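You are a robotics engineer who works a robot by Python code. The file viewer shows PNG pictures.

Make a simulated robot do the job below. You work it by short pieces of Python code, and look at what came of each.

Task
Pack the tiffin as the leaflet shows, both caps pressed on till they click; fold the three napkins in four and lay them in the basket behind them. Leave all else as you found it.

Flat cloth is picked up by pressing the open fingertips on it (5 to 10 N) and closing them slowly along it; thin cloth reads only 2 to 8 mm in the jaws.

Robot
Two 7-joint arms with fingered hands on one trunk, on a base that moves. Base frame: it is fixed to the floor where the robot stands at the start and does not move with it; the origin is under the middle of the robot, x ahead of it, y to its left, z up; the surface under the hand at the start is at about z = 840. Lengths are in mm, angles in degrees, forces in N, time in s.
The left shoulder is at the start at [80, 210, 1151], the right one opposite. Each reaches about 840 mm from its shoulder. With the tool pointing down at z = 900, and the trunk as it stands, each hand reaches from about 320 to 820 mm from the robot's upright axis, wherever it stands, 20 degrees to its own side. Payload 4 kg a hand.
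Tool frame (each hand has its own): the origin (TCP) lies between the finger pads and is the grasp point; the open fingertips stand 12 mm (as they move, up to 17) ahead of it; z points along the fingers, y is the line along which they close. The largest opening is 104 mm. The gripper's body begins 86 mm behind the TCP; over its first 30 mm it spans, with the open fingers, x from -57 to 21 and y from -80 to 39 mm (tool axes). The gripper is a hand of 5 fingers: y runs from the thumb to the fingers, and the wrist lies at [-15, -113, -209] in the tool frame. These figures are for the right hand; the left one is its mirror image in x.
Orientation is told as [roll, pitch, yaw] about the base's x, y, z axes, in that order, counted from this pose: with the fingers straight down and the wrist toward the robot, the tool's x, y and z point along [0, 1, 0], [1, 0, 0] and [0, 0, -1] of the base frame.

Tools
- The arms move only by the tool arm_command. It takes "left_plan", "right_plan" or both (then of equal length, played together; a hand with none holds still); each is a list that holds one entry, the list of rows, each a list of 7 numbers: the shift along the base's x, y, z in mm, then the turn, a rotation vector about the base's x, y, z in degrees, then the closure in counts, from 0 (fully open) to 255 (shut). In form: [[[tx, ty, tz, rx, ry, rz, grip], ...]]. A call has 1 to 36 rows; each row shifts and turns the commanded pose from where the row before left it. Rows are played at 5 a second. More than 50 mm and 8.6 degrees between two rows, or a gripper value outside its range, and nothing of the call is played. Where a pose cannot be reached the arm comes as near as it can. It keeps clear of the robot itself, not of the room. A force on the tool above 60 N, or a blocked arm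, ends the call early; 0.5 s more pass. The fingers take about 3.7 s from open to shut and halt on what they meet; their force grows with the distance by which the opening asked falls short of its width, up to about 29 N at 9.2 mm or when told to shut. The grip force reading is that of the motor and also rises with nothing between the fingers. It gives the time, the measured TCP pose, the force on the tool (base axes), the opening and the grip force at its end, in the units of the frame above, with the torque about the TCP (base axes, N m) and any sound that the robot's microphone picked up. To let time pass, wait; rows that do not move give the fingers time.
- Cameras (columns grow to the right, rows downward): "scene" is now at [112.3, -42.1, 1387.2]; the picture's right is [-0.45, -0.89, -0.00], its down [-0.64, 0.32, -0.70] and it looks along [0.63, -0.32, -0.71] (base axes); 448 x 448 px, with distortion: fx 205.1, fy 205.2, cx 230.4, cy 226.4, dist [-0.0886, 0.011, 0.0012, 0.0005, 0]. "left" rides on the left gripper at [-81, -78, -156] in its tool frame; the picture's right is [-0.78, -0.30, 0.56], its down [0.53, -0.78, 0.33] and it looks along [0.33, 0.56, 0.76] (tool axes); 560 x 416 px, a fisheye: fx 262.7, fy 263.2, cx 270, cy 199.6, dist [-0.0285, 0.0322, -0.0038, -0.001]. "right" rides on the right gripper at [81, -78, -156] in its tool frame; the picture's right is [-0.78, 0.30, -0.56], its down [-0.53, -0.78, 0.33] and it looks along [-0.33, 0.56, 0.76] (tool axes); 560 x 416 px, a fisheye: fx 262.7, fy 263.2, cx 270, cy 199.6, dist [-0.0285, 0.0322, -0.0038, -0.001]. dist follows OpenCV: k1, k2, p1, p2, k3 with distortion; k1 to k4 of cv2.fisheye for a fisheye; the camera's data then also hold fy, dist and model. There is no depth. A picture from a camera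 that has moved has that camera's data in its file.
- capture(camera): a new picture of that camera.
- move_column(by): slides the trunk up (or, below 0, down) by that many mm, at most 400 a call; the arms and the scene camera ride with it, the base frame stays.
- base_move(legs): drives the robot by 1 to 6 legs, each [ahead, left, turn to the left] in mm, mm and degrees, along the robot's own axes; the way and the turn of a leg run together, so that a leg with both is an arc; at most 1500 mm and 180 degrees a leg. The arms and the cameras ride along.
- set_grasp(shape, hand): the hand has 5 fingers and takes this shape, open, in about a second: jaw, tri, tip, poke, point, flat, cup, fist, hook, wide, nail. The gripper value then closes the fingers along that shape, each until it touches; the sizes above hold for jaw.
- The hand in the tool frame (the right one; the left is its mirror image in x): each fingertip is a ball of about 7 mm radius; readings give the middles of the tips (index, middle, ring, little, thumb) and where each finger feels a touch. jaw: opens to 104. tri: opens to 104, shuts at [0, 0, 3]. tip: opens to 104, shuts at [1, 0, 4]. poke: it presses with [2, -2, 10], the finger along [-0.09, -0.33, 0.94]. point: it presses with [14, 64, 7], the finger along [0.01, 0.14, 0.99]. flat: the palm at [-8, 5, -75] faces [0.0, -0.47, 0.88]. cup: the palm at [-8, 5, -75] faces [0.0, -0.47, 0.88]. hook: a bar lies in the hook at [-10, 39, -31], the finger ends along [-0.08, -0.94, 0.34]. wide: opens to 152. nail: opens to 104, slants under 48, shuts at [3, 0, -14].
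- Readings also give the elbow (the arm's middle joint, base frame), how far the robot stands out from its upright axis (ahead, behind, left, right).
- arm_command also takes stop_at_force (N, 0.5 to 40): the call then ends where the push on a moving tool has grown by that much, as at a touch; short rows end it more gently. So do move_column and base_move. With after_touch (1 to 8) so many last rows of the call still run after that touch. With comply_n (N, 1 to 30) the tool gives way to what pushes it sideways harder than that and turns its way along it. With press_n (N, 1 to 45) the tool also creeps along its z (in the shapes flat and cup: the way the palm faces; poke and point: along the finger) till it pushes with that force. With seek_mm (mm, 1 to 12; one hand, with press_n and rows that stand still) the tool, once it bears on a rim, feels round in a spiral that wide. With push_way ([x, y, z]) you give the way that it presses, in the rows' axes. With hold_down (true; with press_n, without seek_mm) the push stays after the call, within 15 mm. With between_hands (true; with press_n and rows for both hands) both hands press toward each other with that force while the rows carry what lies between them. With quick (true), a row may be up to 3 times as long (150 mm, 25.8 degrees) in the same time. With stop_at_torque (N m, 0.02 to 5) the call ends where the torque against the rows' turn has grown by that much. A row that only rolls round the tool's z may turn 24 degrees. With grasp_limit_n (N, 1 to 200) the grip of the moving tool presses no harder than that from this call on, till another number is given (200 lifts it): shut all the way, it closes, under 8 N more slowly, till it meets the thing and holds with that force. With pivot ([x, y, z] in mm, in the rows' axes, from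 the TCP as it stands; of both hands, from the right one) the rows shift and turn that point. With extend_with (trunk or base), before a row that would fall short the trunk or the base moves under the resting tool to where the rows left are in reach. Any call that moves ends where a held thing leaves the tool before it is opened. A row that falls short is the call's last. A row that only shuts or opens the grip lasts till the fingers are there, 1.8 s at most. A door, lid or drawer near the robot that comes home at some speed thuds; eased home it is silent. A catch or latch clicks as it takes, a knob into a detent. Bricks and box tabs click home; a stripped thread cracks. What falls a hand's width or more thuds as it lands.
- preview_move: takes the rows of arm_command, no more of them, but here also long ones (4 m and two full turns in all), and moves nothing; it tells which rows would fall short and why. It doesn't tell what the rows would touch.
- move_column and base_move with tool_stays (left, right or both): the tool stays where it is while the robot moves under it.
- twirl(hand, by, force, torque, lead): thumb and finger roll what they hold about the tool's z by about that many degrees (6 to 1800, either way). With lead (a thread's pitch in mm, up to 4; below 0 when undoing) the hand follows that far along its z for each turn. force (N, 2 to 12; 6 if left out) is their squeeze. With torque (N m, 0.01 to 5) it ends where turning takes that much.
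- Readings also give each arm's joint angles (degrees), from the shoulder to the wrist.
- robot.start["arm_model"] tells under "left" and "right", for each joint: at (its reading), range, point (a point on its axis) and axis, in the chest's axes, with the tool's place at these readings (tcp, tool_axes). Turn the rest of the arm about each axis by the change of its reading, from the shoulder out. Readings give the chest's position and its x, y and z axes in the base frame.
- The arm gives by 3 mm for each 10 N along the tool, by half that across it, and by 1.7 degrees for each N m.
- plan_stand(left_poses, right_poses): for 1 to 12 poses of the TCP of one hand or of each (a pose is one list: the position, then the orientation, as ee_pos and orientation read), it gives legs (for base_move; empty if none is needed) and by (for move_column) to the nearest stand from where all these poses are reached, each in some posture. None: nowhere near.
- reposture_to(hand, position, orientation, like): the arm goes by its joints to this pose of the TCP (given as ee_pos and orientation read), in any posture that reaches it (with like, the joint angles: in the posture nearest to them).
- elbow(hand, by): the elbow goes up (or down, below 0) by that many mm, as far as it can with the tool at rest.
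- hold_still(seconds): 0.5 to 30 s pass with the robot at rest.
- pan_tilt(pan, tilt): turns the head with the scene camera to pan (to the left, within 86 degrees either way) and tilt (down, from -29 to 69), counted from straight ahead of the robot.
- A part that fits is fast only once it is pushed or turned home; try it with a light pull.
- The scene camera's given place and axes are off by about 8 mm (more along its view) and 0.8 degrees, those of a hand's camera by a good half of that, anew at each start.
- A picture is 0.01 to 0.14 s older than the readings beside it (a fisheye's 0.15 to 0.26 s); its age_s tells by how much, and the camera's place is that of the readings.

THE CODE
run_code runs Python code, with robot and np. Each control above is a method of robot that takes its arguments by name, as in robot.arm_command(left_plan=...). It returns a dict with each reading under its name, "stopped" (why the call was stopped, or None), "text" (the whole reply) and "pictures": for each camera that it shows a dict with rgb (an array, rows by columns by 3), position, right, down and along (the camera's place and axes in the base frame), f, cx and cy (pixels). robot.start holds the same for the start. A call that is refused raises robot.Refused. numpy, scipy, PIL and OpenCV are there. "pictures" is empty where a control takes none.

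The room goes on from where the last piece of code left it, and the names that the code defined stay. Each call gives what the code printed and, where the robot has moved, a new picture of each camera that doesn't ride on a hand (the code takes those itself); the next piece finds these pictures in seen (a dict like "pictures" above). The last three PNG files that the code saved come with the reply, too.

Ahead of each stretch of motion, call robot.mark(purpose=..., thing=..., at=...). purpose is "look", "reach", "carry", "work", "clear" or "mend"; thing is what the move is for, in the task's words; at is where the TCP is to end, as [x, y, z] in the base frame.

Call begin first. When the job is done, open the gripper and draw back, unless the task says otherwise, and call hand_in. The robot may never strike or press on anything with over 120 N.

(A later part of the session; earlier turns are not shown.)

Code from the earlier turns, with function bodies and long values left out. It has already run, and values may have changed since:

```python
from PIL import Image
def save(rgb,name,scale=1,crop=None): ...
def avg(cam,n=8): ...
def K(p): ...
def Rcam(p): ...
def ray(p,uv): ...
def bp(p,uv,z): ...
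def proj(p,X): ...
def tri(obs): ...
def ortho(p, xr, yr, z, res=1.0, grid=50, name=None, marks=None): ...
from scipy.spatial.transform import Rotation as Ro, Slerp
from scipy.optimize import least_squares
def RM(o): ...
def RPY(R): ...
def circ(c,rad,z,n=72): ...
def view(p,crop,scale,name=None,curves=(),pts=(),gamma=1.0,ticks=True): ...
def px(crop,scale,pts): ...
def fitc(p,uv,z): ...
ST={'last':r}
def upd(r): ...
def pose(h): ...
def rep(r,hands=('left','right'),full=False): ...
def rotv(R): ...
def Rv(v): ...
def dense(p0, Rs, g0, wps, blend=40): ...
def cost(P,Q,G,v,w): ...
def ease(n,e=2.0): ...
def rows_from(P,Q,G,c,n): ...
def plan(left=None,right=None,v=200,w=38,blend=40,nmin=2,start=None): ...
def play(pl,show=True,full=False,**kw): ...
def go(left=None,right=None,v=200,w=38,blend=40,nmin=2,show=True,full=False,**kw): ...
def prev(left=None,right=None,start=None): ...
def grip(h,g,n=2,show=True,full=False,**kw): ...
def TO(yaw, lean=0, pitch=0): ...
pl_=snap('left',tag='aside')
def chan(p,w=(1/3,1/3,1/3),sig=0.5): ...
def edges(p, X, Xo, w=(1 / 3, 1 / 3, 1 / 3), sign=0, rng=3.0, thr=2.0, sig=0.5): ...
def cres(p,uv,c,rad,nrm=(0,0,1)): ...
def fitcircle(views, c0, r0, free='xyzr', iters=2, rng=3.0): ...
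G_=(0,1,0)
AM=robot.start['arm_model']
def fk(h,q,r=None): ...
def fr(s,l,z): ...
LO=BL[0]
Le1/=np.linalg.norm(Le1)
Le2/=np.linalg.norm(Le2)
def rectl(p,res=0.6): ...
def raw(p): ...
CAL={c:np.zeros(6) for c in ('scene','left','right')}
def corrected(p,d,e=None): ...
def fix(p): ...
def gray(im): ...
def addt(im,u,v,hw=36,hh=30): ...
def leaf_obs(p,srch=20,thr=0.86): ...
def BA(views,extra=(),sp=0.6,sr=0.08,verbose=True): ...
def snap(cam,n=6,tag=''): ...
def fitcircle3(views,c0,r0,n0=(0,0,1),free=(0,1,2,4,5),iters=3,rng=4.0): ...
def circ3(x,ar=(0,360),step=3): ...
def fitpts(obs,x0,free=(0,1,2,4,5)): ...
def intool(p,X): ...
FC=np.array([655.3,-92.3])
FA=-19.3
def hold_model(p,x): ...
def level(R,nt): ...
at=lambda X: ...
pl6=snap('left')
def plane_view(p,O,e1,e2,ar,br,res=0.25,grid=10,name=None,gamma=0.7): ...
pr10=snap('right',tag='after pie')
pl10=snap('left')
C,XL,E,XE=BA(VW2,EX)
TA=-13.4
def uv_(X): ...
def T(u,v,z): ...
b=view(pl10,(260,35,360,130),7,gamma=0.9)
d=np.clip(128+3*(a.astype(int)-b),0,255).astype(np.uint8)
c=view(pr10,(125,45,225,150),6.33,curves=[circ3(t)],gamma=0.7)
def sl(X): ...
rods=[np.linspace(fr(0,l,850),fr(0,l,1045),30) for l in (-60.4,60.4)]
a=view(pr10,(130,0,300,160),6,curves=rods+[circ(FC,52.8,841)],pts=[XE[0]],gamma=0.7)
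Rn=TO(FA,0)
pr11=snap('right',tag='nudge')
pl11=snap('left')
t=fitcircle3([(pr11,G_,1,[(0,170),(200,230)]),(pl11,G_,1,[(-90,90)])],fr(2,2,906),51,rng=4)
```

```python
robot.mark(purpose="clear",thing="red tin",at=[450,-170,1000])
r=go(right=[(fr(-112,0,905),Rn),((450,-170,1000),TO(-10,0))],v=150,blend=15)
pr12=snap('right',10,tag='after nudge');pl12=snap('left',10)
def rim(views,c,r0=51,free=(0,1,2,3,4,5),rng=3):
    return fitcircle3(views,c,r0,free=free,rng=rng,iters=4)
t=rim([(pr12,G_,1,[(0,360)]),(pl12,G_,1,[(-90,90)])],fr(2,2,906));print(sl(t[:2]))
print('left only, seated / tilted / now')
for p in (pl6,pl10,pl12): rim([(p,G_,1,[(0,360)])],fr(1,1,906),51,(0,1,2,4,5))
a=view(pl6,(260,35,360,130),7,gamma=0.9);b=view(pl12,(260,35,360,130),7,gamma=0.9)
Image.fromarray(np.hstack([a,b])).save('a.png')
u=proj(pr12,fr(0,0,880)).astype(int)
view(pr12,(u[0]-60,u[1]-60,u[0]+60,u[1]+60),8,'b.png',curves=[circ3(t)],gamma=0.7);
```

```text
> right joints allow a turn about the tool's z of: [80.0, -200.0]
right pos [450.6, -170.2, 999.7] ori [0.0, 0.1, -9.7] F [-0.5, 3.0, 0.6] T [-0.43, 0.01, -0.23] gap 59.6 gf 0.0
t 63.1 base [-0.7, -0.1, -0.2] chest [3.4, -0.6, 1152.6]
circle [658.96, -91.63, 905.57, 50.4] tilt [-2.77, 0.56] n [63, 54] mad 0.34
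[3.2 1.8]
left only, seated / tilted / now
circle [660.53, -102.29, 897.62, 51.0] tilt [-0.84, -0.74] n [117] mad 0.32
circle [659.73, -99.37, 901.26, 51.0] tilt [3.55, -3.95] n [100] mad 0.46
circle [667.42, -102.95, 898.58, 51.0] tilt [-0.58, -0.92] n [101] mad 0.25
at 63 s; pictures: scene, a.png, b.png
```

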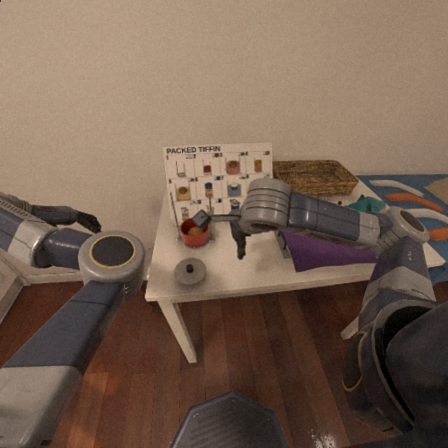

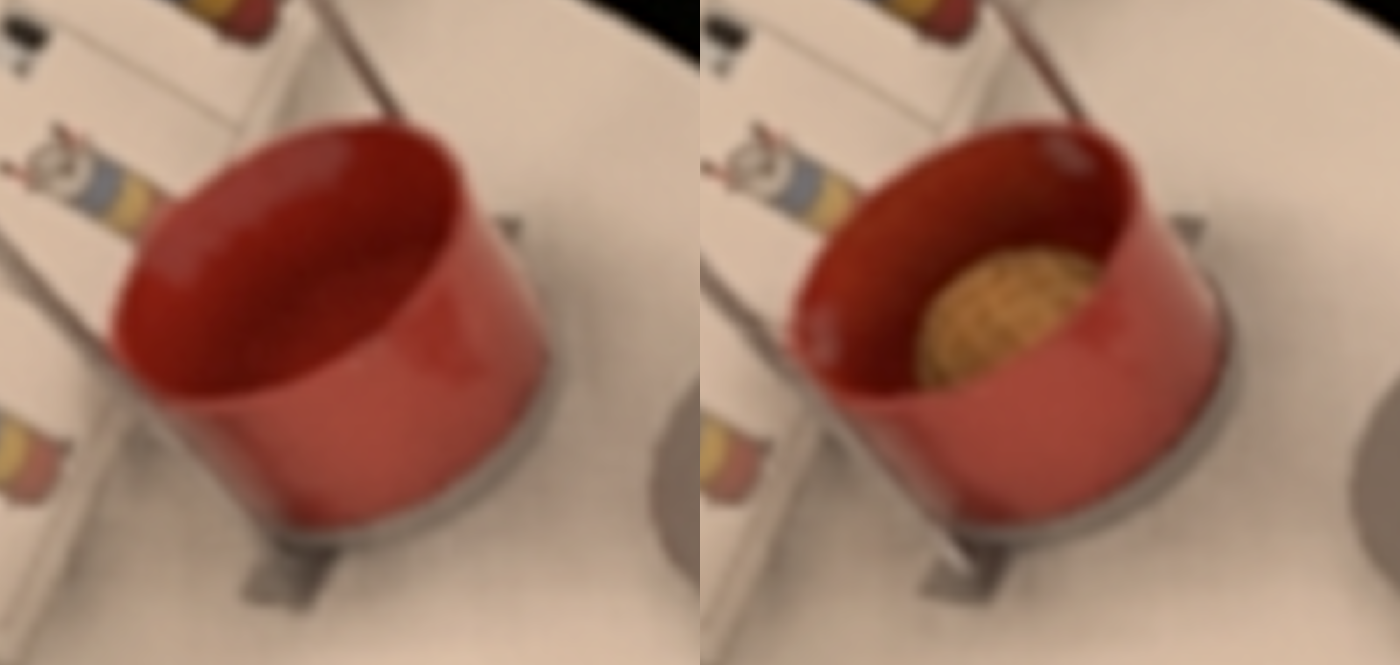

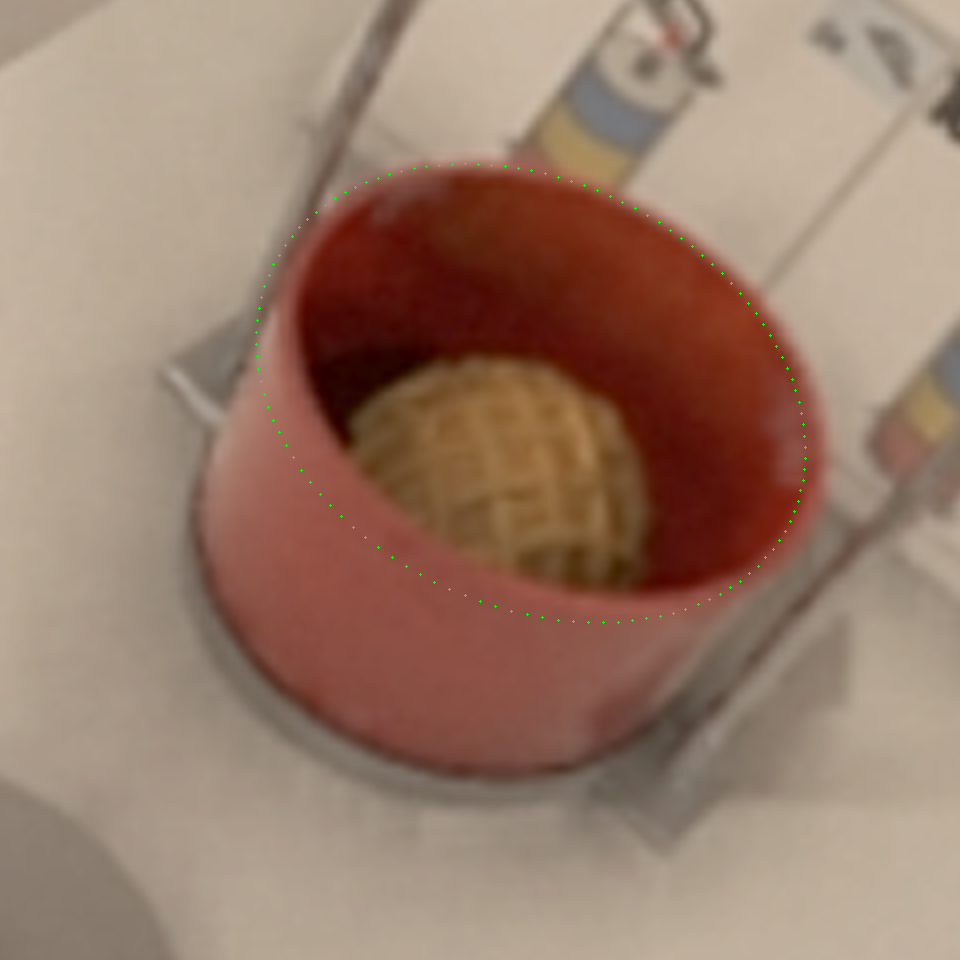

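```python
print('blue edge',uv_(bp(pl_,(200,102),845)))
def chain(h,q):
    m=AM[h];Rr_=np.eye(3);t=np.zeros(3);pts=[];axs=[]
    for i in range(7):
        pt=MP[h][i];ax=MA[h][i]
        pts.append(Rr_@pt+t);axs.append(Rr_@ax)
        a=np.radians(q[i]-m['at'][i]);Kx=KX[h][i];Rj=np.eye(3)+np.sin(a)*Kx+(1-np.cos(a))*Kx@Kx
        t=Rr_@(pt-Rj@pt)+t;Rr_=Rr_@Rj
    return Rr_@np.array(m['tcp'])+t,Rr_@np.array(m['tool_axes']).T,np.array(pts),np.array(axs)
MP={h:np.array(AM[h]['point']) for h in AM};MA={h:np.array(AM[h]['axis'])/np.linalg.norm(AM[h]['axis'],axis=1)[:,None] for h in AM}
KX={h:[np.array([[0,-a[2],a[1]],[a[2],0,-a[0]],[-a[1],a[0],0]]) for a in MA[h]] for h in AM}
RG=np.array(AM['left']['range'])
def chest_of(base,z=1151):
    Rb=Rv([0,0,base[2]]);return np.array([base[0],base[1],z])+Rb@[3.5,0,0],Rb
def ik(h,pos,R,q0,ch,ez=None,it=60):
    c,Rb=ch;pt=Rb.T@(np.array(pos)-c);Rt_=Rb.T@R;q=np.array(q0,float)
    for k in range(it):
        p,Rq,pts,axs=chain(h,q)
        e=np.r_[pt-p,200*Ro.from_matrix(Rt_@Rq.T).as_rotvec()]
        J=np.vstack([np.cross(axs,p-pts).T,200*axs.T])
        if ez is not None:
            Je=np.zeros(7);Je[:3]=np.cross(axs[:3],pts[3]-pts[:3])[:,2]
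            J=np.vstack([J,0.3*Je]);e=np.r_[e,0.3*(ez-c[2]-pts[3][2])]
        if np.linalg.norm(e)<0.05: break
        dq=np.degrees(J.T@np.linalg.solve(J@J.T+25*np.eye(len(e)),e));dq*=min(1,15/np.abs(dq).max())
        q=np.clip(q+dq,RG[:,0]+2,RG[:,1]-2)
    p,Rq,pts,axs=chain(h,q)
    return q,np.linalg.norm(e[:6])
def body(h,q,ch):
    c,Rb=ch;p,R,pts,axs=chain(h,q);sg=1 if h=='right' else -1
    B=[]
    def seg(a,b,r,n=6,nm=''): B.extend([(a+(b-a)*t,r,nm) for t in np.linspace(0,1,n)])
    seg(pts[1],pts[3],50,7,'upper');seg(pts[3]-25*axs[3],pts[3]+25*axs[3],52,3,'elbow');seg(pts[3],pts[5],45,8,'fore');seg(pts[5]-22*axs[5],pts[5]+22*axs[5],45,3,'wrist')
    tl=lambda x,y,z:p+R@[sg*x,y,z]
    seg(tl(-15,-113,-209),tl(-15,-65,-145),42,3,'flange')
    for x in (0,-35): seg(tl(x,-55,-125),tl(x,22,-88),23,4,'palm')
    seg(tl(0,-100,-200),tl(81,-78,-165),10,4,'stalk');B.append((tl(86,-84,-168),27,'cam'))
    for x in (6,-43): seg(tl(x,35,-75),tl(x,65,0 if x>0 else -20),10,4,'fing')
    seg(tl(0,-35,-80),tl(0,-65,0),12,4,'thumb')
    return np.array([Rb@b[0]+c for b in B]),np.array([b[1] for b in B]),[b[2] for b in B]
LN=np.cross(Le1,Le2)
def clear(X,rad,names,rods=True):
    d=X-LO;a=d@Le1;b=d@Le2;n=d@LN
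    dl=np.sqrt((a-np.clip(a,-8,420))**2+(b-np.clip(b,-10,302))**2+(n-np.clip(n,-8,0))**2)-rad
    dw=680-uv_(X)[:,0]-rad
    out={'leaf':(round(dl.min()),names[dl.argmin()]),'wall':(round(dw.min()),names[dw.argmin()])}
    if rods:
        dr=np.min([np.sqrt(((X[:,:2]-fr(0,l,0)[:2])**2).sum(1)+np.maximum(X[:,2]-1048,0)**2) for l in (-60.4,60.4)],0)-rad-3
        out['rod']=(round(dr.min()),names[dr.argmin()])
    return out
def stand(u,v,th): return [*T(u,v,0)[:2],TA-th]
def best(h,pos,R,ch,q0=(45,70,-75,85,35,-85,55),ezs=range(-200,101,25)):
    res=[]
    for dz in ezs:
        q,e=ik(h,pos,R,q0,ch,ch[0][2]+dz,40)
        if e>1: q,e=ik(h,pos,R,q,ch,None,20)
        if e<1:
            cl=clear(*body(h,q,ch));res.append((min(cl['leaf'][0],cl['wall'][0]),q,cl,ch[0]+ch[1]@chain(h,q)[2][3]))
    return sorted(res,key=lambda x:-x[0])
for th in (75,90,105):
  for z in (1151,1250):
    ch=chest_of(stand(45,-295,th),z)
    for v in (60,250,350,450):
        o=None
        for yaw in (70,90):
          for pit in (0,15,30):
            b=best('left',T(585,v,885),TO(TA-yaw,0,pit),ch,ezs=(-120,-60,0,50))
            if b and (o is None or b[0][0]>o[0][0]+10): o=(b[0],yaw,pit)
        print(th,z,v,None if o is None else (o[1:],o[0][2],np.round(o[0][1]),uv_(o[0][3])))
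```

```text
blue edge [610.3 137.1 845. ]
75 1151 60 ((90, 30), {'leaf': (142, 'cam'), 'wall': (34, 'wrist'), 'rod': (301, 'cam')}, array([ 100.,   82., -113.,   94.,  162.,  -17.,  -89.]), array([ 532.7, -415.4, 1117.2]))
75 1151 250 ((70, 30), {'leaf': (27, 'cam'), 'wall': (29, 'fing'), 'rod': (199, 'cam')}, array([ 65.,  66., -91.,  78.,  22., -26.,  50.]), array([ 545.1, -245.4, 1031. ]))
75 1151 350 ((70, 30), {'leaf': (21, 'cam'), 'wall': (29, 'fing'), 'rod': (209, 'cam')}, array([ 44.,  67., -80.,  53.,  29., -22.,  40.]), array([ 515.8, -145.4, 1031. ]))
75 1151 450 None
75 1250 60 ((70, 0), {'leaf': (29, 'cam'), 'wall': (22, 'fing'), 'rod': (232, 'cam')}, array([ 87.,  66., -99.,  90.,  56., -46.,  16.]), array([ 535.3, -349.3, 1130. ]))
75 1250 250 ((70, 30), {'leaf': (27, 'cam'), 'wall': (29, 'fing'), 'rod': (199, 'cam')}, array([  61.,   65., -108.,   66.,  -20.,  -17.,  100.]), array([ 541.7, -221. , 1130. ]))
75 1250 350 ((90, 30), {'leaf': (53, 'fore'), 'wall': (33, 'wrist'), 'rod': (256, 'cam')}, array([ 34.,  65., -87.,  19., 162., -26., -95.]), array([ 487.9, -108.5, 1121.3]))
75 1250 450 None
90 1151 60 None
90 1151 250 ((70, 30), {'leaf': (27, 'cam'), 'wall': (29, 'fing'), 'rod': (199, 'cam')}, array([ 93.,  66., -95.,  87.,  25., -24.,  45.]), array([ 530.9, -245.7, 1031. ]))
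90 1151 350 ((70, 30), {'leaf': (21, 'cam'), 'wall': (29, 'fing'), 'rod': (209, 'cam')}, array([ 72.,  67., -86.,  67.,  28., -23.,  43.]), array([ 524.1, -145.7, 1031. ]))
90 1151 450 ((70, 30), {'leaf': (15, 'cam'), 'wall': (29, 'fing'), 'rod': (204, 'upper')}, array([ 47.,  68., -68.,  35.,  43., -18.,  18.]), array([ 470.7,  -39.9, 1031. ]))
90 1250 60 ((70, 0), {'leaf': (29, 'cam'), 'wall': (23, 'fing'), 'rod': (232, 'cam')}, array([ 105.,   88., -122.,   95.,   67.,  -23.,   26.]), array([ 542.6, -308.2, 1250. ]))
90 1250 250 ((70, 30), {'leaf': (27, 'cam'), 'wall': (29, 'fing'), 'rod': (199, 'cam')}, array([  88.,   65., -111.,   75.,  -25.,  -15.,  101.]), array([ 532.6, -221.3, 1129.9]))
90 1250 350 ((90, 30), {'leaf': (65, 'cam'), 'wall': (33, 'wrist'), 'rod': (256, 'cam')}, array([ 65.,  64., -95.,  39., 162., -21., -94.]), array([ 511.1, -117.3, 1121.7]))
90 1250 450 ((70, 30), {'leaf': (-39, 'fore'), 'wall': (29, 'fing'), 'rod': (183, 'elbow')}, array([ 37.,  66., -93.,  12.,  11.,   4.,  76.]), array([ 436.8,   -5.1, 1130.1]))
105 1151 60 None
105 1151 250 ((70, 30), {'leaf': (27, 'cam'), 'wall': (29, 'fing'), 'rod': (199, 'cam')}, array([ 105.,   97., -130.,   90.,  -40.,  -20.,  147.]), array([ 524.9, -177.5, 1201. ]))
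105 1151 350 ((70, 30), {'leaf': (21, 'cam'), 'wall': (29, 'fing'), 'rod': (209, 'cam')}, array([ 97.,  67., -89.,  73.,  36., -21.,  34.]), array([ 504. , -144.6, 1031.1]))
105 1151 450 ((70, 30), {'leaf': (15, 'cam'), 'wall': (29, 'fing'), 'rod': (180, 'upper')}, array([ 75.,  67., -77.,  48.,  45., -18.,  21.]), array([ 476.6,  -41. , 1031.1]))
105 1250 60 None
105 1250 250 ((70, 30), {'leaf': (27, 'cam'), 'wall': (29, 'fing'), 'rod': (199, 'cam')}, array([  96.,   87., -143.,   78.,  -55.,  -31.,  165.]), array([ 527.4, -126.2, 1250. ]))
105 1250 350 ((90, 30), {'leaf': (58, 'fore'), 'wall': (33, 'wrist'), 'rod': (246, 'upper')}, array([ 90.,  65., -98.,  45., 162., -24., -96.]), array([ 496.9, -111.2, 1123.6]))
105 1250 450 ((70, 15), {'leaf': (-9, 'fore'), 'wall': (25, 'fing'), 'rod': (194, 'upper')}, array([  57.,   78., -140.,   20.,  162.,  -13.,  -30.]), array([ 435.3,   51.8, 1204.7]))
at 63 s; pictures: none, as the robot has not moved
```

```python
FC=np.array([660.,-92.5])
for th in (80,90):
  for z in (1151,1230):
    ch=chest_of(stand(45,-295,th),z)
    for nm,yaw,q0 in (('A',FA,(60,70,-75,85,35,-85,-40)),('B',FA-180,(45,70,-75,85,35,-85,130))):
        for s_,zz in ((0,945),(0,1130)):
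            b=best('left',fr(s_,0,zz),TO(yaw,0),ch,q0,ezs=(-150,-100,-50,0,50,100,150))
            print(th,z,nm,zz,len(b),[(x[2],np.round(x[1]),uv_(x[3])) for x in b[:1]])
    for zz in (1000,):
        b=best('left',T(565,-50,zz),TO(TA-90,0,15),ch)
        print('   look',len(b),[(x[2],np.round(x[1]),uv_(x[3])) for x in b[:1]])
```

```text
80 1151 A 945 4 [({'leaf': (49, 'fing'), 'wall': (243, 'elbow'), 'rod': (0, 'palm')}, array([   8.,  108., -109.,   88.,   90., -104.,  148.]), array([ 374.5,   10.5, 1251. ]))]
80 1151 A 1130 0 []
80 1151 B 945 0 []
80 1151 B 1130 0 []
   look 1 [({'leaf': (121, 'fing'), 'wall': (36, 'wrist'), 'rod': (305, 'upper')}, array([105.,  48., -41., 109.,  82., -96., -29.]), array([ 454.5, -353.1,  937.9]))]
80 1230 A 945 5 [({'leaf': (50, 'fing'), 'wall': (324, 'elbow'), 'rod': (0, 'palm')}, array([  -9.,  116., -145.,   86.,  108.,  -76.,  150.]), array([ 283.5,   10.6, 1375.1]))]
80 1230 A 1130 2 [({'leaf': (141, 'fing'), 'wall': (243, 'elbow'), 'rod': (105, 'fing')}, array([  10.,  120., -101.,   84.,   98., -113.,  140.]), array([ 376. ,  -16.5, 1382. ]))]
80 1230 B 945 0 []
80 1230 B 1130 0 []
   look 0 []
90 1151 A 945 5 [({'leaf': (50, 'fing'), 'wall': (234, 'elbow'), 'rod': (0, 'palm')}, array([  23.,  108., -106.,   97.,   91., -106.,  154.]), array([ 384.9,   38.9, 1251. ]))]
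90 1151 A 1130 0 []
90 1151 B 945 0 []
90 1151 B 1130 0 []
   look 2 [({'leaf': (121, 'fing'), 'wall': (37, 'wrist'), 'rod': (268, 'upper')}, array([ 105.,   42.,  -19.,  107.,   76., -112.,  -35.]), array([ 435.3, -268.2,  915. ]))]
90 1230 A 945 6 [({'leaf': (49, 'fing'), 'wall': (240, 'elbow'), 'rod': (0, 'palm')}, array([  20.,   98., -114.,   96.,   82., -100.,  158.]), array([ 377.7,   56.6, 1280. ]))]
90 1230 A 1130 5 [({'leaf': (141, 'fing'), 'wall': (373, 'upper'), 'rod': (105, 'fing')}, array([ -54.,   71.,   42.,   94., -101., -113.,   42.]), array([  24.9,  -60.2, 1116.6]))]
90 1230 B 945 0 []
90 1230 B 1130 0 []
   look 0 []
at 63 s; pictures: none, as the robot has not moved
```

```python
def ik_all(h,pos,R,ch,step=10,margin=3):
    # analytic-like sweep over the elbow's swivel, natural branch (q3<0..,q6<0)
    sols=[];seeds=[(45,70,-75,85,35,-85,55),(60,70,-90,80,20,-90,-30),(20,90,-100,80,60,-90,140),(80,60,-60,100,60,-90,0),(30,100,-110,70,-10,-90,-60),(90,50,-30,100,50,-90,20)]
    c,Rb=ch;pt=Rb.T@(np.array(pos)-c);Rt_=Rb.T@R
    for sd in seeds:
        q,e=ik(h,pos,R,sd,ch,None,60)
        if e<0.5 and q[5]<20: break
    else: return []
    sols=[q]
    for sgn in (1,-1):
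        qq=q.copy();prev_=None
        for k in range(30):
            p,Rq,pts,axs=chain(h,qq);J=np.vstack([np.cross(axs,p-pts).T,200*axs.T]);n=np.linalg.svd(J)[2][-1]
            if prev_ is None: n*=sgn
            elif n@prev_<0: n=-n
            prev_=n;q2,e=ik(h,pos,R,qq+step*n,ch,None,15)
            if e>0.5 or np.linalg.norm(q2-qq)<step*0.4: break
            qq=q2;sols.append(qq) if sgn==1 else sols.insert(0,qq)
    return sols
def summ(h,pos,R,ch,k=1):
    sols=ik_all(h,pos,R,ch)
    if not sols: return None
    out=[]
    for q in sols:
        cl=clear(*body(h,q,ch));out.append((min(cl['leaf'][0],cl['wall'][0],40)+min(15,np.min(np.minimum(q-RG[:,0],RG[:,1]-q))),np.round(q),cl,np.round(uv_(ch[0]+ch[1]@chain(h,q)[2][3]))))
    out.sort(key=lambda x:-x[0]);return len(sols),out[0][1:]
for uu,vv,th in ((45,-295,80),(45,-330,70),(45,-295,60)):
  for z in (1200,1300):
    ch=chest_of(stand(uu,vv,th),z);print('stand',uu,vv,th,z)
    for nm,yaw in (('A',FA),('B',FA-180)):
        for zz in (945,1060): print('  ',nm,zz,summ('left',fr(0,0,zz),TO(yaw,0),ch))
    for v,zz,pit in ((-50,1000,15),(57,860,0),(185,885,0),(330,885,10),(430,885,25)): print('   v',v,summ('left',T(575,v,zz),TO(TA-85,0,pit),ch))
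```

```text
stand 45 -295 80 1200
   A 945 (9, (array([   6.,  103., -115.,   87.,   87.,  -99.,  151.]), {'leaf': (49, 'fing'), 'wall': (249, 'elbow'), 'rod': (0, 'palm')}, array([ 368.,   21., 1277.])))
   A 1060 (3, (array([   9.,  117., -105.,   86.,   97., -108.,  143.]), {'leaf': (106, 'fing'), 'wall': (244, 'elbow'), 'rod': (62, 'fing')}, array([ 374.,   -8., 1340.])))
   B 945 (18, (array([  35.,  101., -113.,   80.,  145.,  -60.,  -84.]), {'leaf': (47, 'thumb'), 'wall': (129, 'elbow'), 'rod': (0, 'palm')}, array([ 490.,  -59., 1263.])))
   B 1060 (14, (array([ 39., 107., -97.,  79., 143., -74., -73.]), {'leaf': (104, 'thumb'), 'wall': (125, 'elbow'), 'rod': (62, 'fing')}, array([ 496.,  -78., 1291.])))
   v -50 (7, (array([  94.,   33.,  -26.,  110.,   66., -102.,  -37.]), {'leaf': (129, 'palm'), 'wall': (42, 'wrist'), 'rod': (317, 'upper')}, array([ 408., -297.,  937.])))
   v 57 (46, (array([ 60.,  25., -16.,  91.,  34., -89., -42.]), {'leaf': (61, 'cam'), 'wall': (40, 'wrist'), 'rod': (244, 'cam')}, array([ 374., -218.,  921.])))
   v 185 (46, (array([ 20.,  43.,  23.,  72.,  10., -86., -45.]), {'leaf': (23, 'cam'), 'wall': (40, 'wrist'), 'rod': (135, 'elbow')}, array([356., -84., 967.])))
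   v 330 (42, (array([ 32.,  57., -18.,  41.,  37., -54., -31.]), {'leaf': (23, 'cam'), 'wall': (40, 'wrist'), 'rod': (182, 'elbow')}, array([ 432.,  -77., 1019.])))
   v 430 None
stand 45 -295 80 1300
   A 945 (10, (array([   7.,   83., -113.,   81.,   69.,  -99.,  153.]), {'leaf': (49, 'fing'), 'wall': (247, 'elbow'), 'rod': (0, 'palm')}, array([ 372.,   29., 1274.])))
   A 1060 (8, (array([   6.,  106., -115.,   87.,   90.,  -99.,  150.]), {'leaf': (106, 'fing'), 'wall': (250, 'elbow'), 'rod': (62, 'fing')}, array([ 366.,   17., 1393.])))
   B 945 (23, (array([  31.,   90., -122.,   74.,  144.,  -52.,  -92.]), {'leaf': (47, 'thumb'), 'wall': (139, 'elbow'), 'rod': (0, 'palm')}, array([ 479.,  -38., 1310.])))
   B 1060 (17, (array([  36.,  102., -112.,   80.,  145.,  -61.,  -83.]), {'leaf': (104, 'thumb'), 'wall': (128, 'elbow'), 'rod': (62, 'fing')}, array([ 490.,  -62., 1370.])))
   v -50 (14, (array([ 87.,  16., -16., 105.,  55., -97., -57.]), {'leaf': (129, 'palm'), 'wall': (47, 'fing'), 'rod': (287, 'elbow')}, array([ 331., -264., 1006.])))
   v 57 (45, (array([ 84.,  25., -51.,  80.,  43., -67., -43.]), {'leaf': (61, 'cam'), 'wall': (40, 'wrist'), 'rod': (244, 'cam')}, array([ 379., -276., 1022.])))
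   v 185 (45, (array([ 27.,  35.,  12.,  62.,  19., -69., -46.]), {'leaf': (23, 'cam'), 'wall': (41, 'wrist'), 'rod': (171, 'elbow')}, array([ 359., -126., 1043.])))
   v 330 (39, (array([  37.,   71., -114.,   23.,  142.,  -22.,  -48.]), {'leaf': (23, 'cam'), 'wall': (44, 'wrist'), 'rod': (232, 'cam')}, array([ 490.,  -71., 1210.])))
   v 430 None
stand 45 -330 70 1200
   A 945 (9, (array([ -10.,  101., -118.,   67.,   87.,  -96.,  138.]), {'leaf': (49, 'fing'), 'wall': (277, 'elbow'), 'rod': (0, 'palm')}, array([ 338.,  -41., 1268.])))
   A 1060 (5, (array([  -9.,  114., -113.,   66.,   93., -106.,  130.]), {'leaf': (106, 'fing'), 'wall': (275, 'elbow'), 'rod': (62, 'fing')}, array([ 342.,  -64., 1328.])))
   B 945 (19, (array([  14.,   95., -110.,   57.,  143.,  -70.,  -87.]), {'leaf': (47, 'thumb'), 'wall': (165, 'elbow'), 'rod': (0, 'palm')}, array([ 455.,  -90., 1231.])))
   B 1060 (15, (array([  15.,  105., -102.,   56.,  145.,  -81.,  -80.]), {'leaf': (104, 'thumb'), 'wall': (167, 'elbow'), 'rod': (62, 'fing')}, array([ 453., -101., 1282.])))
   v -50 (30, (array([ 91.,  45., -54., 107.,  69., -80., -23.]), {'leaf': (129, 'palm'), 'wall': (40, 'wrist'), 'rod': (338, 'cam')}, array([ 458., -413.,  980.])))
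   v 57 (46, (array([-13.,  75.,  99.,  81., -38., -78., -93.]), {'leaf': (42, 'fore'), 'wall': (45, 'palm'), 'rod': (94, 'elbow')}, array([ 285.,  -36., 1124.])))
   v 185 (44, (array([  4.,  53.,  30.,  55.,   1., -76., -44.]), {'leaf': (23, 'cam'), 'wall': (40, 'wrist'), 'rod': (159, 'elbow')}, array([ 357., -111., 1008.])))
   v 330 None
   v 430 None
stand 45 -330 70 1300
   A 945 (14, (array([ -15.,   91., -128.,   61.,   85.,  -86.,  141.]), {'leaf': (49, 'fing'), 'wall': (298, 'elbow'), 'rod': (0, 'palm')}, array([ 315.,  -29., 1317.])))
   A 1060 (10, (array([ -10.,  102., -116.,   67.,   87.,  -98.,  137.]), {'leaf': (106, 'fing'), 'wall': (274, 'elbow'), 'rod': (62, 'fing')}, array([ 342.,  -43., 1372.])))
   B 945 (40, (array([ -35.,   87.,  122.,   50.,  -81.,  -88., -135.]), {'leaf': (47, 'thumb'), 'wall': (286, 'wrist'), 'rod': (0, 'palm')}, array([ 179.,  -40., 1294.])))
   B 1060 (18, (array([  14.,   96., -109.,   58.,  143.,  -72.,  -86.]), {'leaf': (104, 'thumb'), 'wall': (164, 'elbow'), 'rod': (62, 'fing')}, array([ 456.,  -92., 1338.])))
   v -50 (33, (array([ 92.,  26., -54., 102.,  58., -77., -41.]), {'leaf': (129, 'palm'), 'wall': (44, 'wrist'), 'rod': (338, 'cam')}, array([ 378., -386., 1025.])))
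   v 57 (45, (array([  -6.,   74.,  119.,   70.,  -41.,  -62., -107.]), {'leaf': (47, 'fore'), 'wall': (45, 'palm'), 'rod': (166, 'elbow')}, array([ 325.,  -40., 1227.])))
   v 185 (43, (array([  9.,  47.,  22.,  43.,  10., -61., -46.]), {'leaf': (23, 'cam'), 'wall': (41, 'wrist'), 'rod': (192, 'elbow')}, array([ 367., -141., 1083.])))
   v 330 None
   v 430 None
stand 45 -295 60 1200
   A 945 (9, (array([ -20.,  101., -118.,   66.,   86.,  -96.,  137.]), {'leaf': (49, 'fing'), 'wall': (279, 'elbow'), 'rod': (0, 'palm')}, array([ 336.,  -45., 1265.])))
   A 1060 (6, (array([ -19.,  113., -112.,   65.,   93., -106.,  129.]), {'leaf': (106, 'fing'), 'wall': (277, 'elbow'), 'rod': (62, 'fing')}, array([ 340.,  -67., 1325.])))
   B 945 (19, (array([   3.,   95., -111.,   55.,  144.,  -71.,  -88.]), {'leaf': (47, 'thumb'), 'wall': (171, 'elbow'), 'rod': (0, 'palm')}, array([ 449.,  -92., 1232.])))
   B 1060 (14, (array([   4.,  105., -103.,   54.,  147.,  -81.,  -81.]), {'leaf': (104, 'thumb'), 'wall': (173, 'elbow'), 'rod': (62, 'fing')}, array([ 447., -104., 1284.])))
   v -50 (30, (array([  87.,  109., -111.,  106.,  140.,  -17.,  -43.]), {'leaf': (129, 'palm'), 'wall': (44, 'wrist'), 'rod': (338, 'cam')}, array([ 511., -478., 1302.])))
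   v 57 (46, (array([ -18.,   89.,  117.,   80.,  -53.,  -67., -104.]), {'leaf': (42, 'fore'), 'wall': (45, 'palm'), 'rod': (138, 'elbow')}, array([ 312.,  -33., 1204.])))
   v 185 (44, (array([  28.,   96., -132.,   53.,  137.,  -26.,  -21.]), {'leaf': (23, 'cam'), 'wall': (35, 'wrist'), 'rod': (223, 'cam')}, array([ 528., -185., 1244.])))
   v 330 None
   v 430 None
stand 45 -295 60 1300
   A 945 (15, (array([ -25.,   91., -128.,   60.,   86.,  -86.,  140.]), {'leaf': (49, 'fing'), 'wall': (302, 'elbow'), 'rod': (0, 'palm')}, array([ 311.,  -34., 1318.])))
   A 1060 (10, (array([ -19.,  101., -116.,   66.,   86.,  -99.,  136.]), {'leaf': (106, 'fing'), 'wall': (276, 'elbow'), 'rod': (62, 'fing')}, array([ 341.,  -47., 1368.])))
   B 945 (39, (array([ -44.,   86.,  123.,   48.,  -82.,  -88., -134.]), {'leaf': (47, 'thumb'), 'wall': (286, 'wrist'), 'rod': (0, 'palm')}, array([ 182.,  -43., 1293.])))
   B 1060 (18, (array([   4.,   96., -110.,   56.,  145.,  -72.,  -87.]), {'leaf': (104, 'thumb'), 'wall': (170, 'elbow'), 'rod': (62, 'fing')}, array([ 450.,  -94., 1340.])))
   v -50 (43, (array([  3.,  24.,  46., 101.,  32., -99., -63.]), {'leaf': (129, 'palm'), 'wall': (47, 'fing'), 'rod': (250, 'elbow')}, array([ 317., -229., 1021.])))
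   v 57 (45, (array([ -15.,   75.,  120.,   68.,  -43.,  -60., -107.]), {'leaf': (50, 'fore'), 'wall': (45, 'palm'), 'rod': (173, 'elbow')}, array([ 328.,  -44., 1233.])))
   v 185 (43, (array([  24.,   81., -131.,   41.,  138.,  -22.,  -30.]), {'leaf': (23, 'cam'), 'wall': (37, 'wrist'), 'rod': (223, 'cam')}, array([ 520., -169., 1265.])))
   v 330 None
   v 430 None
at 63 s; pictures: none, as the robot has not moved
```

```python
robot.mark(purpose="reach",thing="yellow tin behind the leaflet",at=T(480,-120,1000).tolist())
r=upd(robot.move_column(by=100))
ch=chest_of([0,0,0],1251)
Rl_=TO(-10,0,10)
q,e=ik('left',(386,435,1000),Rl_,(85,60,-70,95,50,-80,0),ch,1090);print(q,e,chain('left',q)[2][3]+ch[0])
r=upd(robot.reposture_to(hand='left',position=[386,435,1000],orientation=RPY(Rl_).tolist(),like=q.tolist()));rep(r,['left'],True)
r=go(right=[((400,-340,1090),TO(65,0,12))],full=True)
def twist(b0,b1):
    d=Rv([0,0,-b0[2]])[:2,:2]@(np.array(b1[:2])-b0[:2]);a=np.radians((b1[2]-b0[2]+180)%360-180)
    if abs(a)>1e-6: d=np.linalg.solve(np.array([[np.sin(a),-(1-np.cos(a))],[1-np.cos(a),np.sin(a)]])/a,d)
    return np.array([*d,np.degrees(a)])
def base(): return np.array(ST['last']['robot x, y, heading'],float)
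tw=twist(base(),stand(-40,-380,75));print(tw)
b0=base()
r=upd(robot.base_move(legs=[(tw/3).tolist()]));rep(r,[])
print('twist done',twist(b0,base()),'asked',tw/3,'plain shift',base()-b0, r['stands out'])
```

```text
[105.   58.2 -82.2 110.1  79.  -63.1 -23.2] 74.37556686165115 [  -3.5  451.6 1090. ]
left pos [386.0, 435.2, 1000.3] ori [0.0, -10.0, -9.9] F [-0.7, 1.9, 1.3] T [-0.17, 0.09, -0.13] gap 103.7 gf 0.1
   tips [[-6.4, 58.1, 3.5], [11.3, 58.6, 3.8], [27.9, 60.1, 0.6], [41.9, 57.1, -19.2], [0.0, -59.3, 1.8]] 
    q [96.2, 31.6, -46.9, 108.8, 60.2, -90.5, -33.9] elbow [50.0, 353.0, 989.0]
t 70.3 base [-0.7, -0.1, -0.2] chest [2.3, 0.4, 1252.0]
  > right joints allow a turn about the tool's z of: [170.0, -90.0]
right pos [399.3, -340.6, 1089.9] ori [0.4, -12.1, 65.0] F [0.0, 4.5, -0.2] T [-0.5, -0.11, -0.12] gap 59.6 gf 0.1
   tips [[0.2, 37.2, 4.4], [-9.3, -3.8, -47.0], [-25.4, -7.7, -56.3], [-35.6, -7.9, -61.6], [0.0, -36.7, 2.9]] 
    q [85.4, 66.6, -60.9, 92.6, 110.6, -94.6, -56.5] elbow [85.0, -482.0, 1125.0]
t 73.1 base [-0.7, -0.1, -0.2] chest [2.0, -0.3, 1252.3]
[ 43.7 788.9 -88.2]
t 75.2 base [84.5, 248.3, -29.8] chest [81.0, 245.4, 1252.3]
twist done [ 18.2 264.9 -29.6] asked [ 14.6 263.  -29.4] plain shift [ 85.2 248.4 -29.6] [460.0, 270.0, 520.0, 550.0]
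at 75 s; pictures: scene
```

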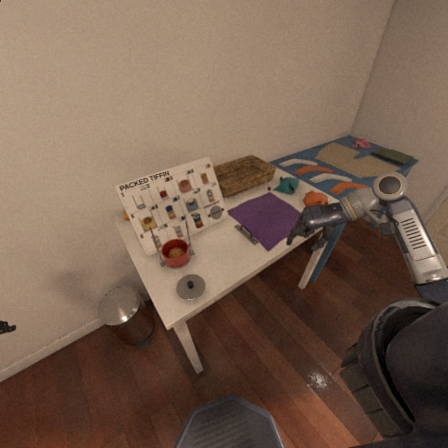

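```python
sA=snap('scene',10,'arc1');rA=snap('right',6,'arc1')
tw=twist(base(),stand(-40,-380,75))
r=upd(robot.base_move(legs=[tw.tolist()]));rep(r)
r=upd(robot.pan_tilt(pan=25,tilt=45))
print(uv_(base()[:2]),TA-base()[2])
sB=snap('scene',10,'side0');lB=snap('left',10,'side0');rB=snap('right',6,'side0')
view(lB,(0,0,560,416),2.2,'a.png',gamma=0.8)
view(sB,(0,0,448,448),2.5,'b.png',gamma=0.8)
view(rB,(0,0,560,416),2.2,'c.png',gamma=0.8);
```

```text
> cut short: leg 1
left pos [967.6, 122.6, 1001.3] ori [0.1, -10.0, -97.2] F [3.3, 0.1, 0.2] T [0.02, 0.43, -0.31] gap 103.7 gf 0.0
right pos [193.9, 72.0, 1089.4] ori [0.5, -12.1, -22.4] F [4.1, 0.8, 1.3] T [0.11, 0.74, -0.21] gap 59.6 gf 0.1
t 78.3 base [518.5, 486.2, -87.3] chest [514.4, 485.3, 1252.3]
[ -47.6 -381.5] 73.89999999999999
at 80 s; pictures: scene, a.png, b.png, c.png
```

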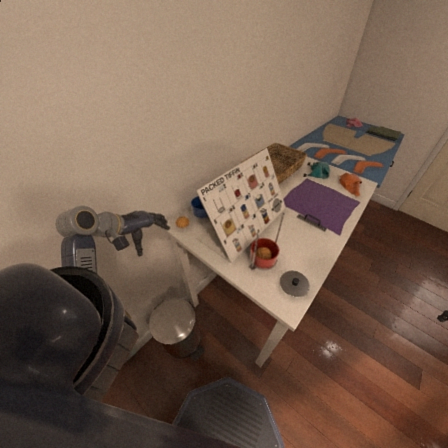

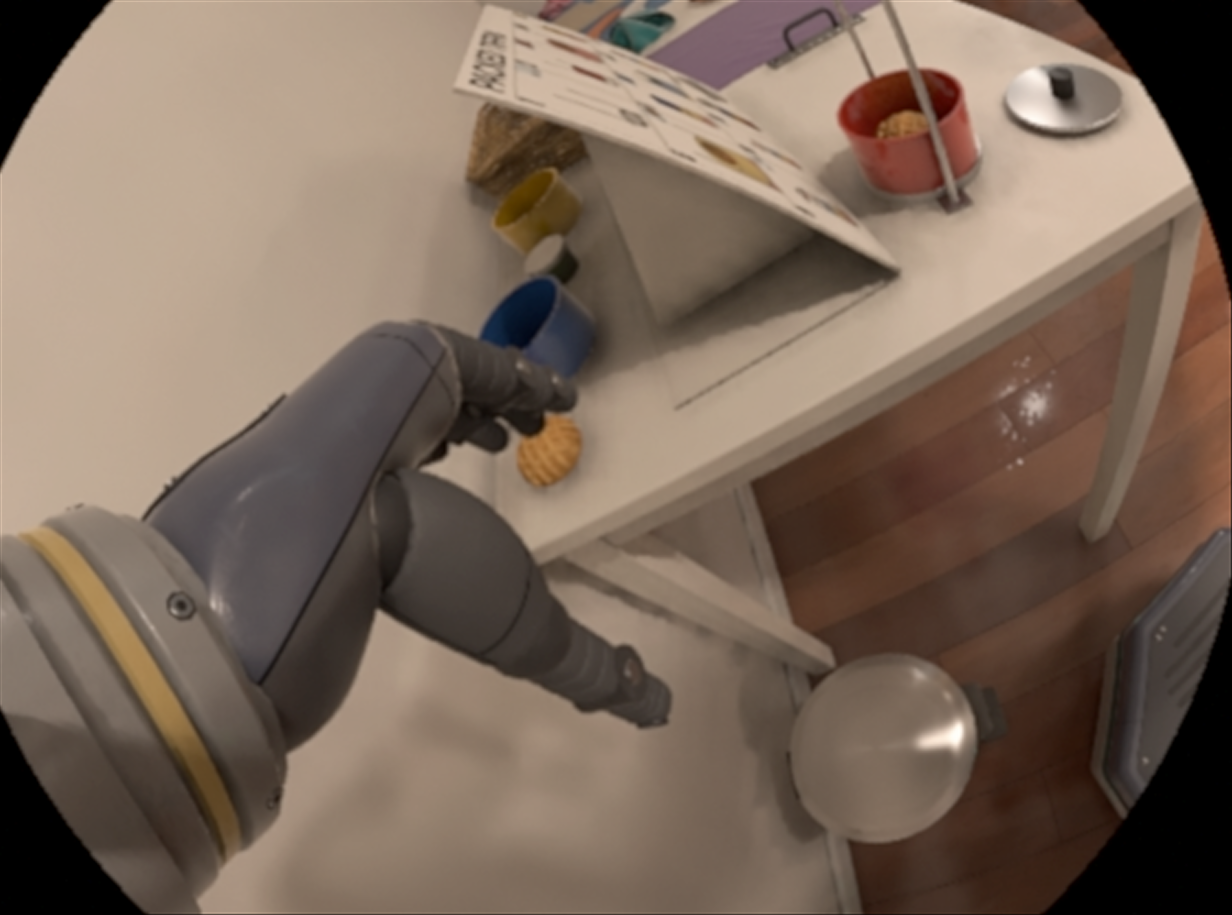

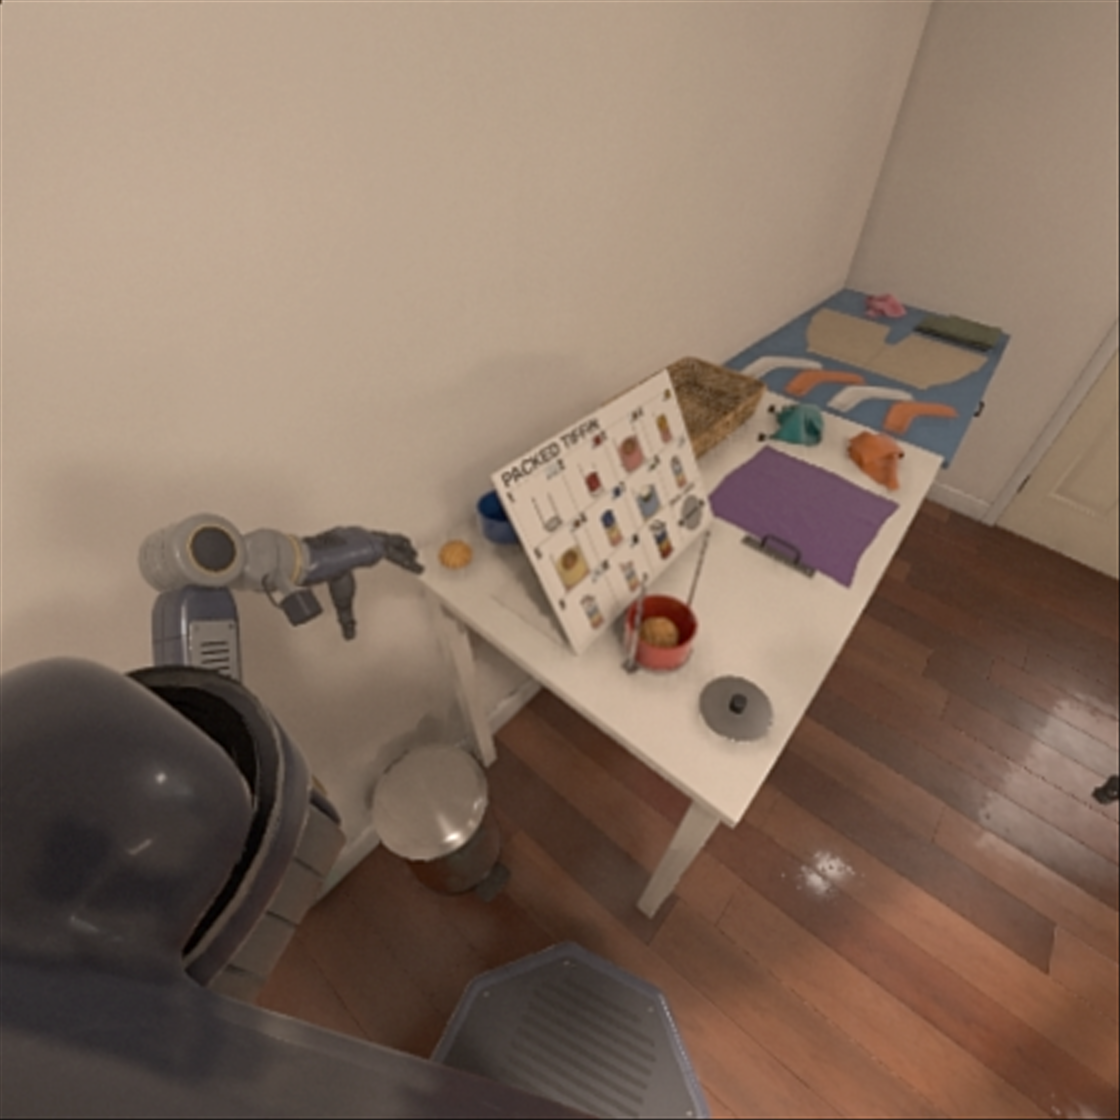

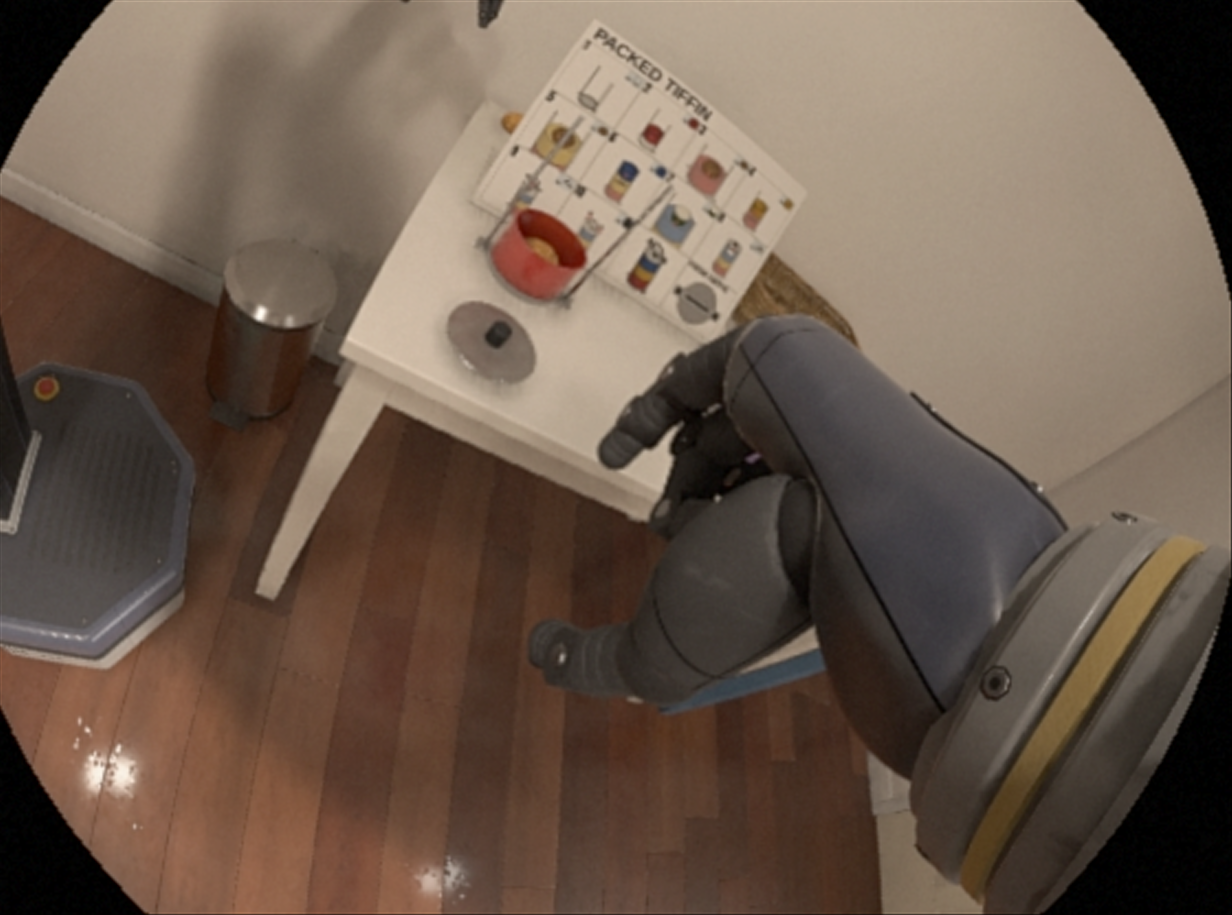

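```python
def pnp(p,obs=None,srch=30):
    obs=leaf_obs(p,srch=srch,thr=0.8);ks=list(obs)
    def f(e):
        q=corrected(p,CAL[p['cam']],e)
        return np.r_[(proj(q,XL[ks])-np.array([obs[k] for k in ks])).ravel()/0.15,e/[5,5,1.5,0.15,0.15,0.5]]
    s=least_squares(f,np.zeros(6),loss='soft_l1');print(p['cam'],p['tag'],len(ks),'e',np.round(s.x,2).tolist(),'rms px',round(0.15*float(np.sqrt((s.fun[:-6]**2).mean())),2));return s.x
for p in (sA,rA,sB,rB): pnp(p)
view(lB,(195,30,335,235),5,'a.png',gamma=0.7)
f2=lambda pts,k=2.2:np.array(pts,float)/k
print('prop foot',uv_(bp(lB,f2([(665,328),(676,408),(893,277),(812,238)]),841)))
print('leaflet TL',[uv_(x) if i==0 else x for i,x in enumerate(tri([(lB,f2((455,91))),(sB,f2((492,475),2.5)),(rB,f2((597,21)))]))])
print('leaflet TR',[uv_(x) if i==0 else x for i,x in enumerate(tri([(lB,f2((485,6))),(sB,f2((666,370),2.5)),(rB,f2((807,192)))]))])
print('pie2',[uv_(x) if i==0 else x for i,x in enumerate(tri([(lB,f2((549,450))),(sB,f2((456,553),2.5))]))])
print('pedal',uv_(bp(lB,f2([(993,686),(1006,731)]),30)),uv_(bp(rB,f2([(210,415),(240,430)]),30)),uv_(bp(sB,f2([(489,900),(511,876)],2.5),30)))
print('leg',uv_(bp(rB,f2([(257,594),(273,600)]),0)),uv_(bp(sB,f2([(640,908),(651,918)],2.5),0)),uv_(bp(lB,f2([(1080,530),(1090,543),(1108,534)]),0)))
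print('bin',[uv_(x) if i==0 else x for i,x in enumerate(tri([(lB,f2((884,748))),(sB,f2((430,802),2.5)),(rB,f2((279,284)))]))],uv_(bp(lB,f2([(977,738),(872,842),(792,750),(895,654)]),355)))
b=base();Rb=Rv([0,0,b[2]])
for z in (0,40): print('base skirt',(bp(rB,f2([(106,668),(184,602)]),z)-[b[0],b[1],0])@Rb)
for X in (tri([(rB,f2((194,463))),(sB,f2((568,940),2.5))]),):print((X[0]-[b[0],b[1],0])@Rb,X[1])
print('table far edge',uv_(bp(rB,f2([(487,98)]),840)),uv_(bp(lB,f2([(538,563)]),840)))
```

```text
scene arc1 25 e [1.97, 3.54, 0.11, 0.04, -0.01, -0.27] rms px 0.08
right arc1 6 e [3.29, 0.95, -1.03, -0.25, 0.15, 0.15] rms px 0.08
scene side0 25 e [3.35, 1.21, 0.81, 0.06, 0.01, -0.29] rms px 0.06
right side0 23 e [1.79, 1.06, -1.35, 0.02, 0.08, -0.06] rms px 0.07
prop foot [[485.7 132.3 841. ]
 [495.1  47.8 841. ]
 [310.2  56.2 841. ]
 [342.7 136.3 841. ]]
leaflet TL [array([ 455.4,   51.7, 1105.5]), [array([-0.6, -1.1]), array([-0. , -0.6]), array([-0.9,  0.5])]]
leaflet TR [array([ 468.6,  466.4, 1107. ]), [array([-0.4, -0.8]), array([-0.2, -0.3]), array([-0.7,  0.6])]]
pie2 [array([610.5,  69.7, 848.3]), [array([-0.8, -0.2]), array([0.1, 0.3])]]
pedal [[ 333.9 -143.7   30. ]
 [ 336.5 -229.3   30. ]] [[ 351.3 -227.7   30. ]
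 [ 351.  -145.7   30. ]] [[ 343.5 -216.1   30. ]
 [ 343.  -140.2   30. ]]
leg [[18.  29.1  0. ]
 [19.1 66.1  0. ]] [[52.6 27.4  0. ]
 [18.  27.4  0. ]] [[59.4 51.   0. ]
 [53.3 18.6  0. ]
 [11.7 16.   0. ]]
bin [array([ 506.6, -189.7,  351. ]), [array([-0.6, -0.5]), array([0.2, 0.1]), array([-0.5, -0.2])]] [[ 386.9 -223.   355. ]
 [ 547.3 -309.7  355. ]
 [ 626.7 -155.9  355. ]
 [ 456.6  -76.6  355. ]]
base skirt [[  98.8 -241.1    0. ]
 [ 254.4  -87.7    0. ]]
base skirt [[ 104.8 -246.4   40. ]
 [ 255.4  -98.1   40. ]]
[250.1 103.  242.5] [array([ 0.3, -0. ]), array([-0. ,  0.3])]
table far edge [[689.2  -6.6 840. ]] [[634.  -23.3 840. ]]
at 80 s; pictures: a.png
```

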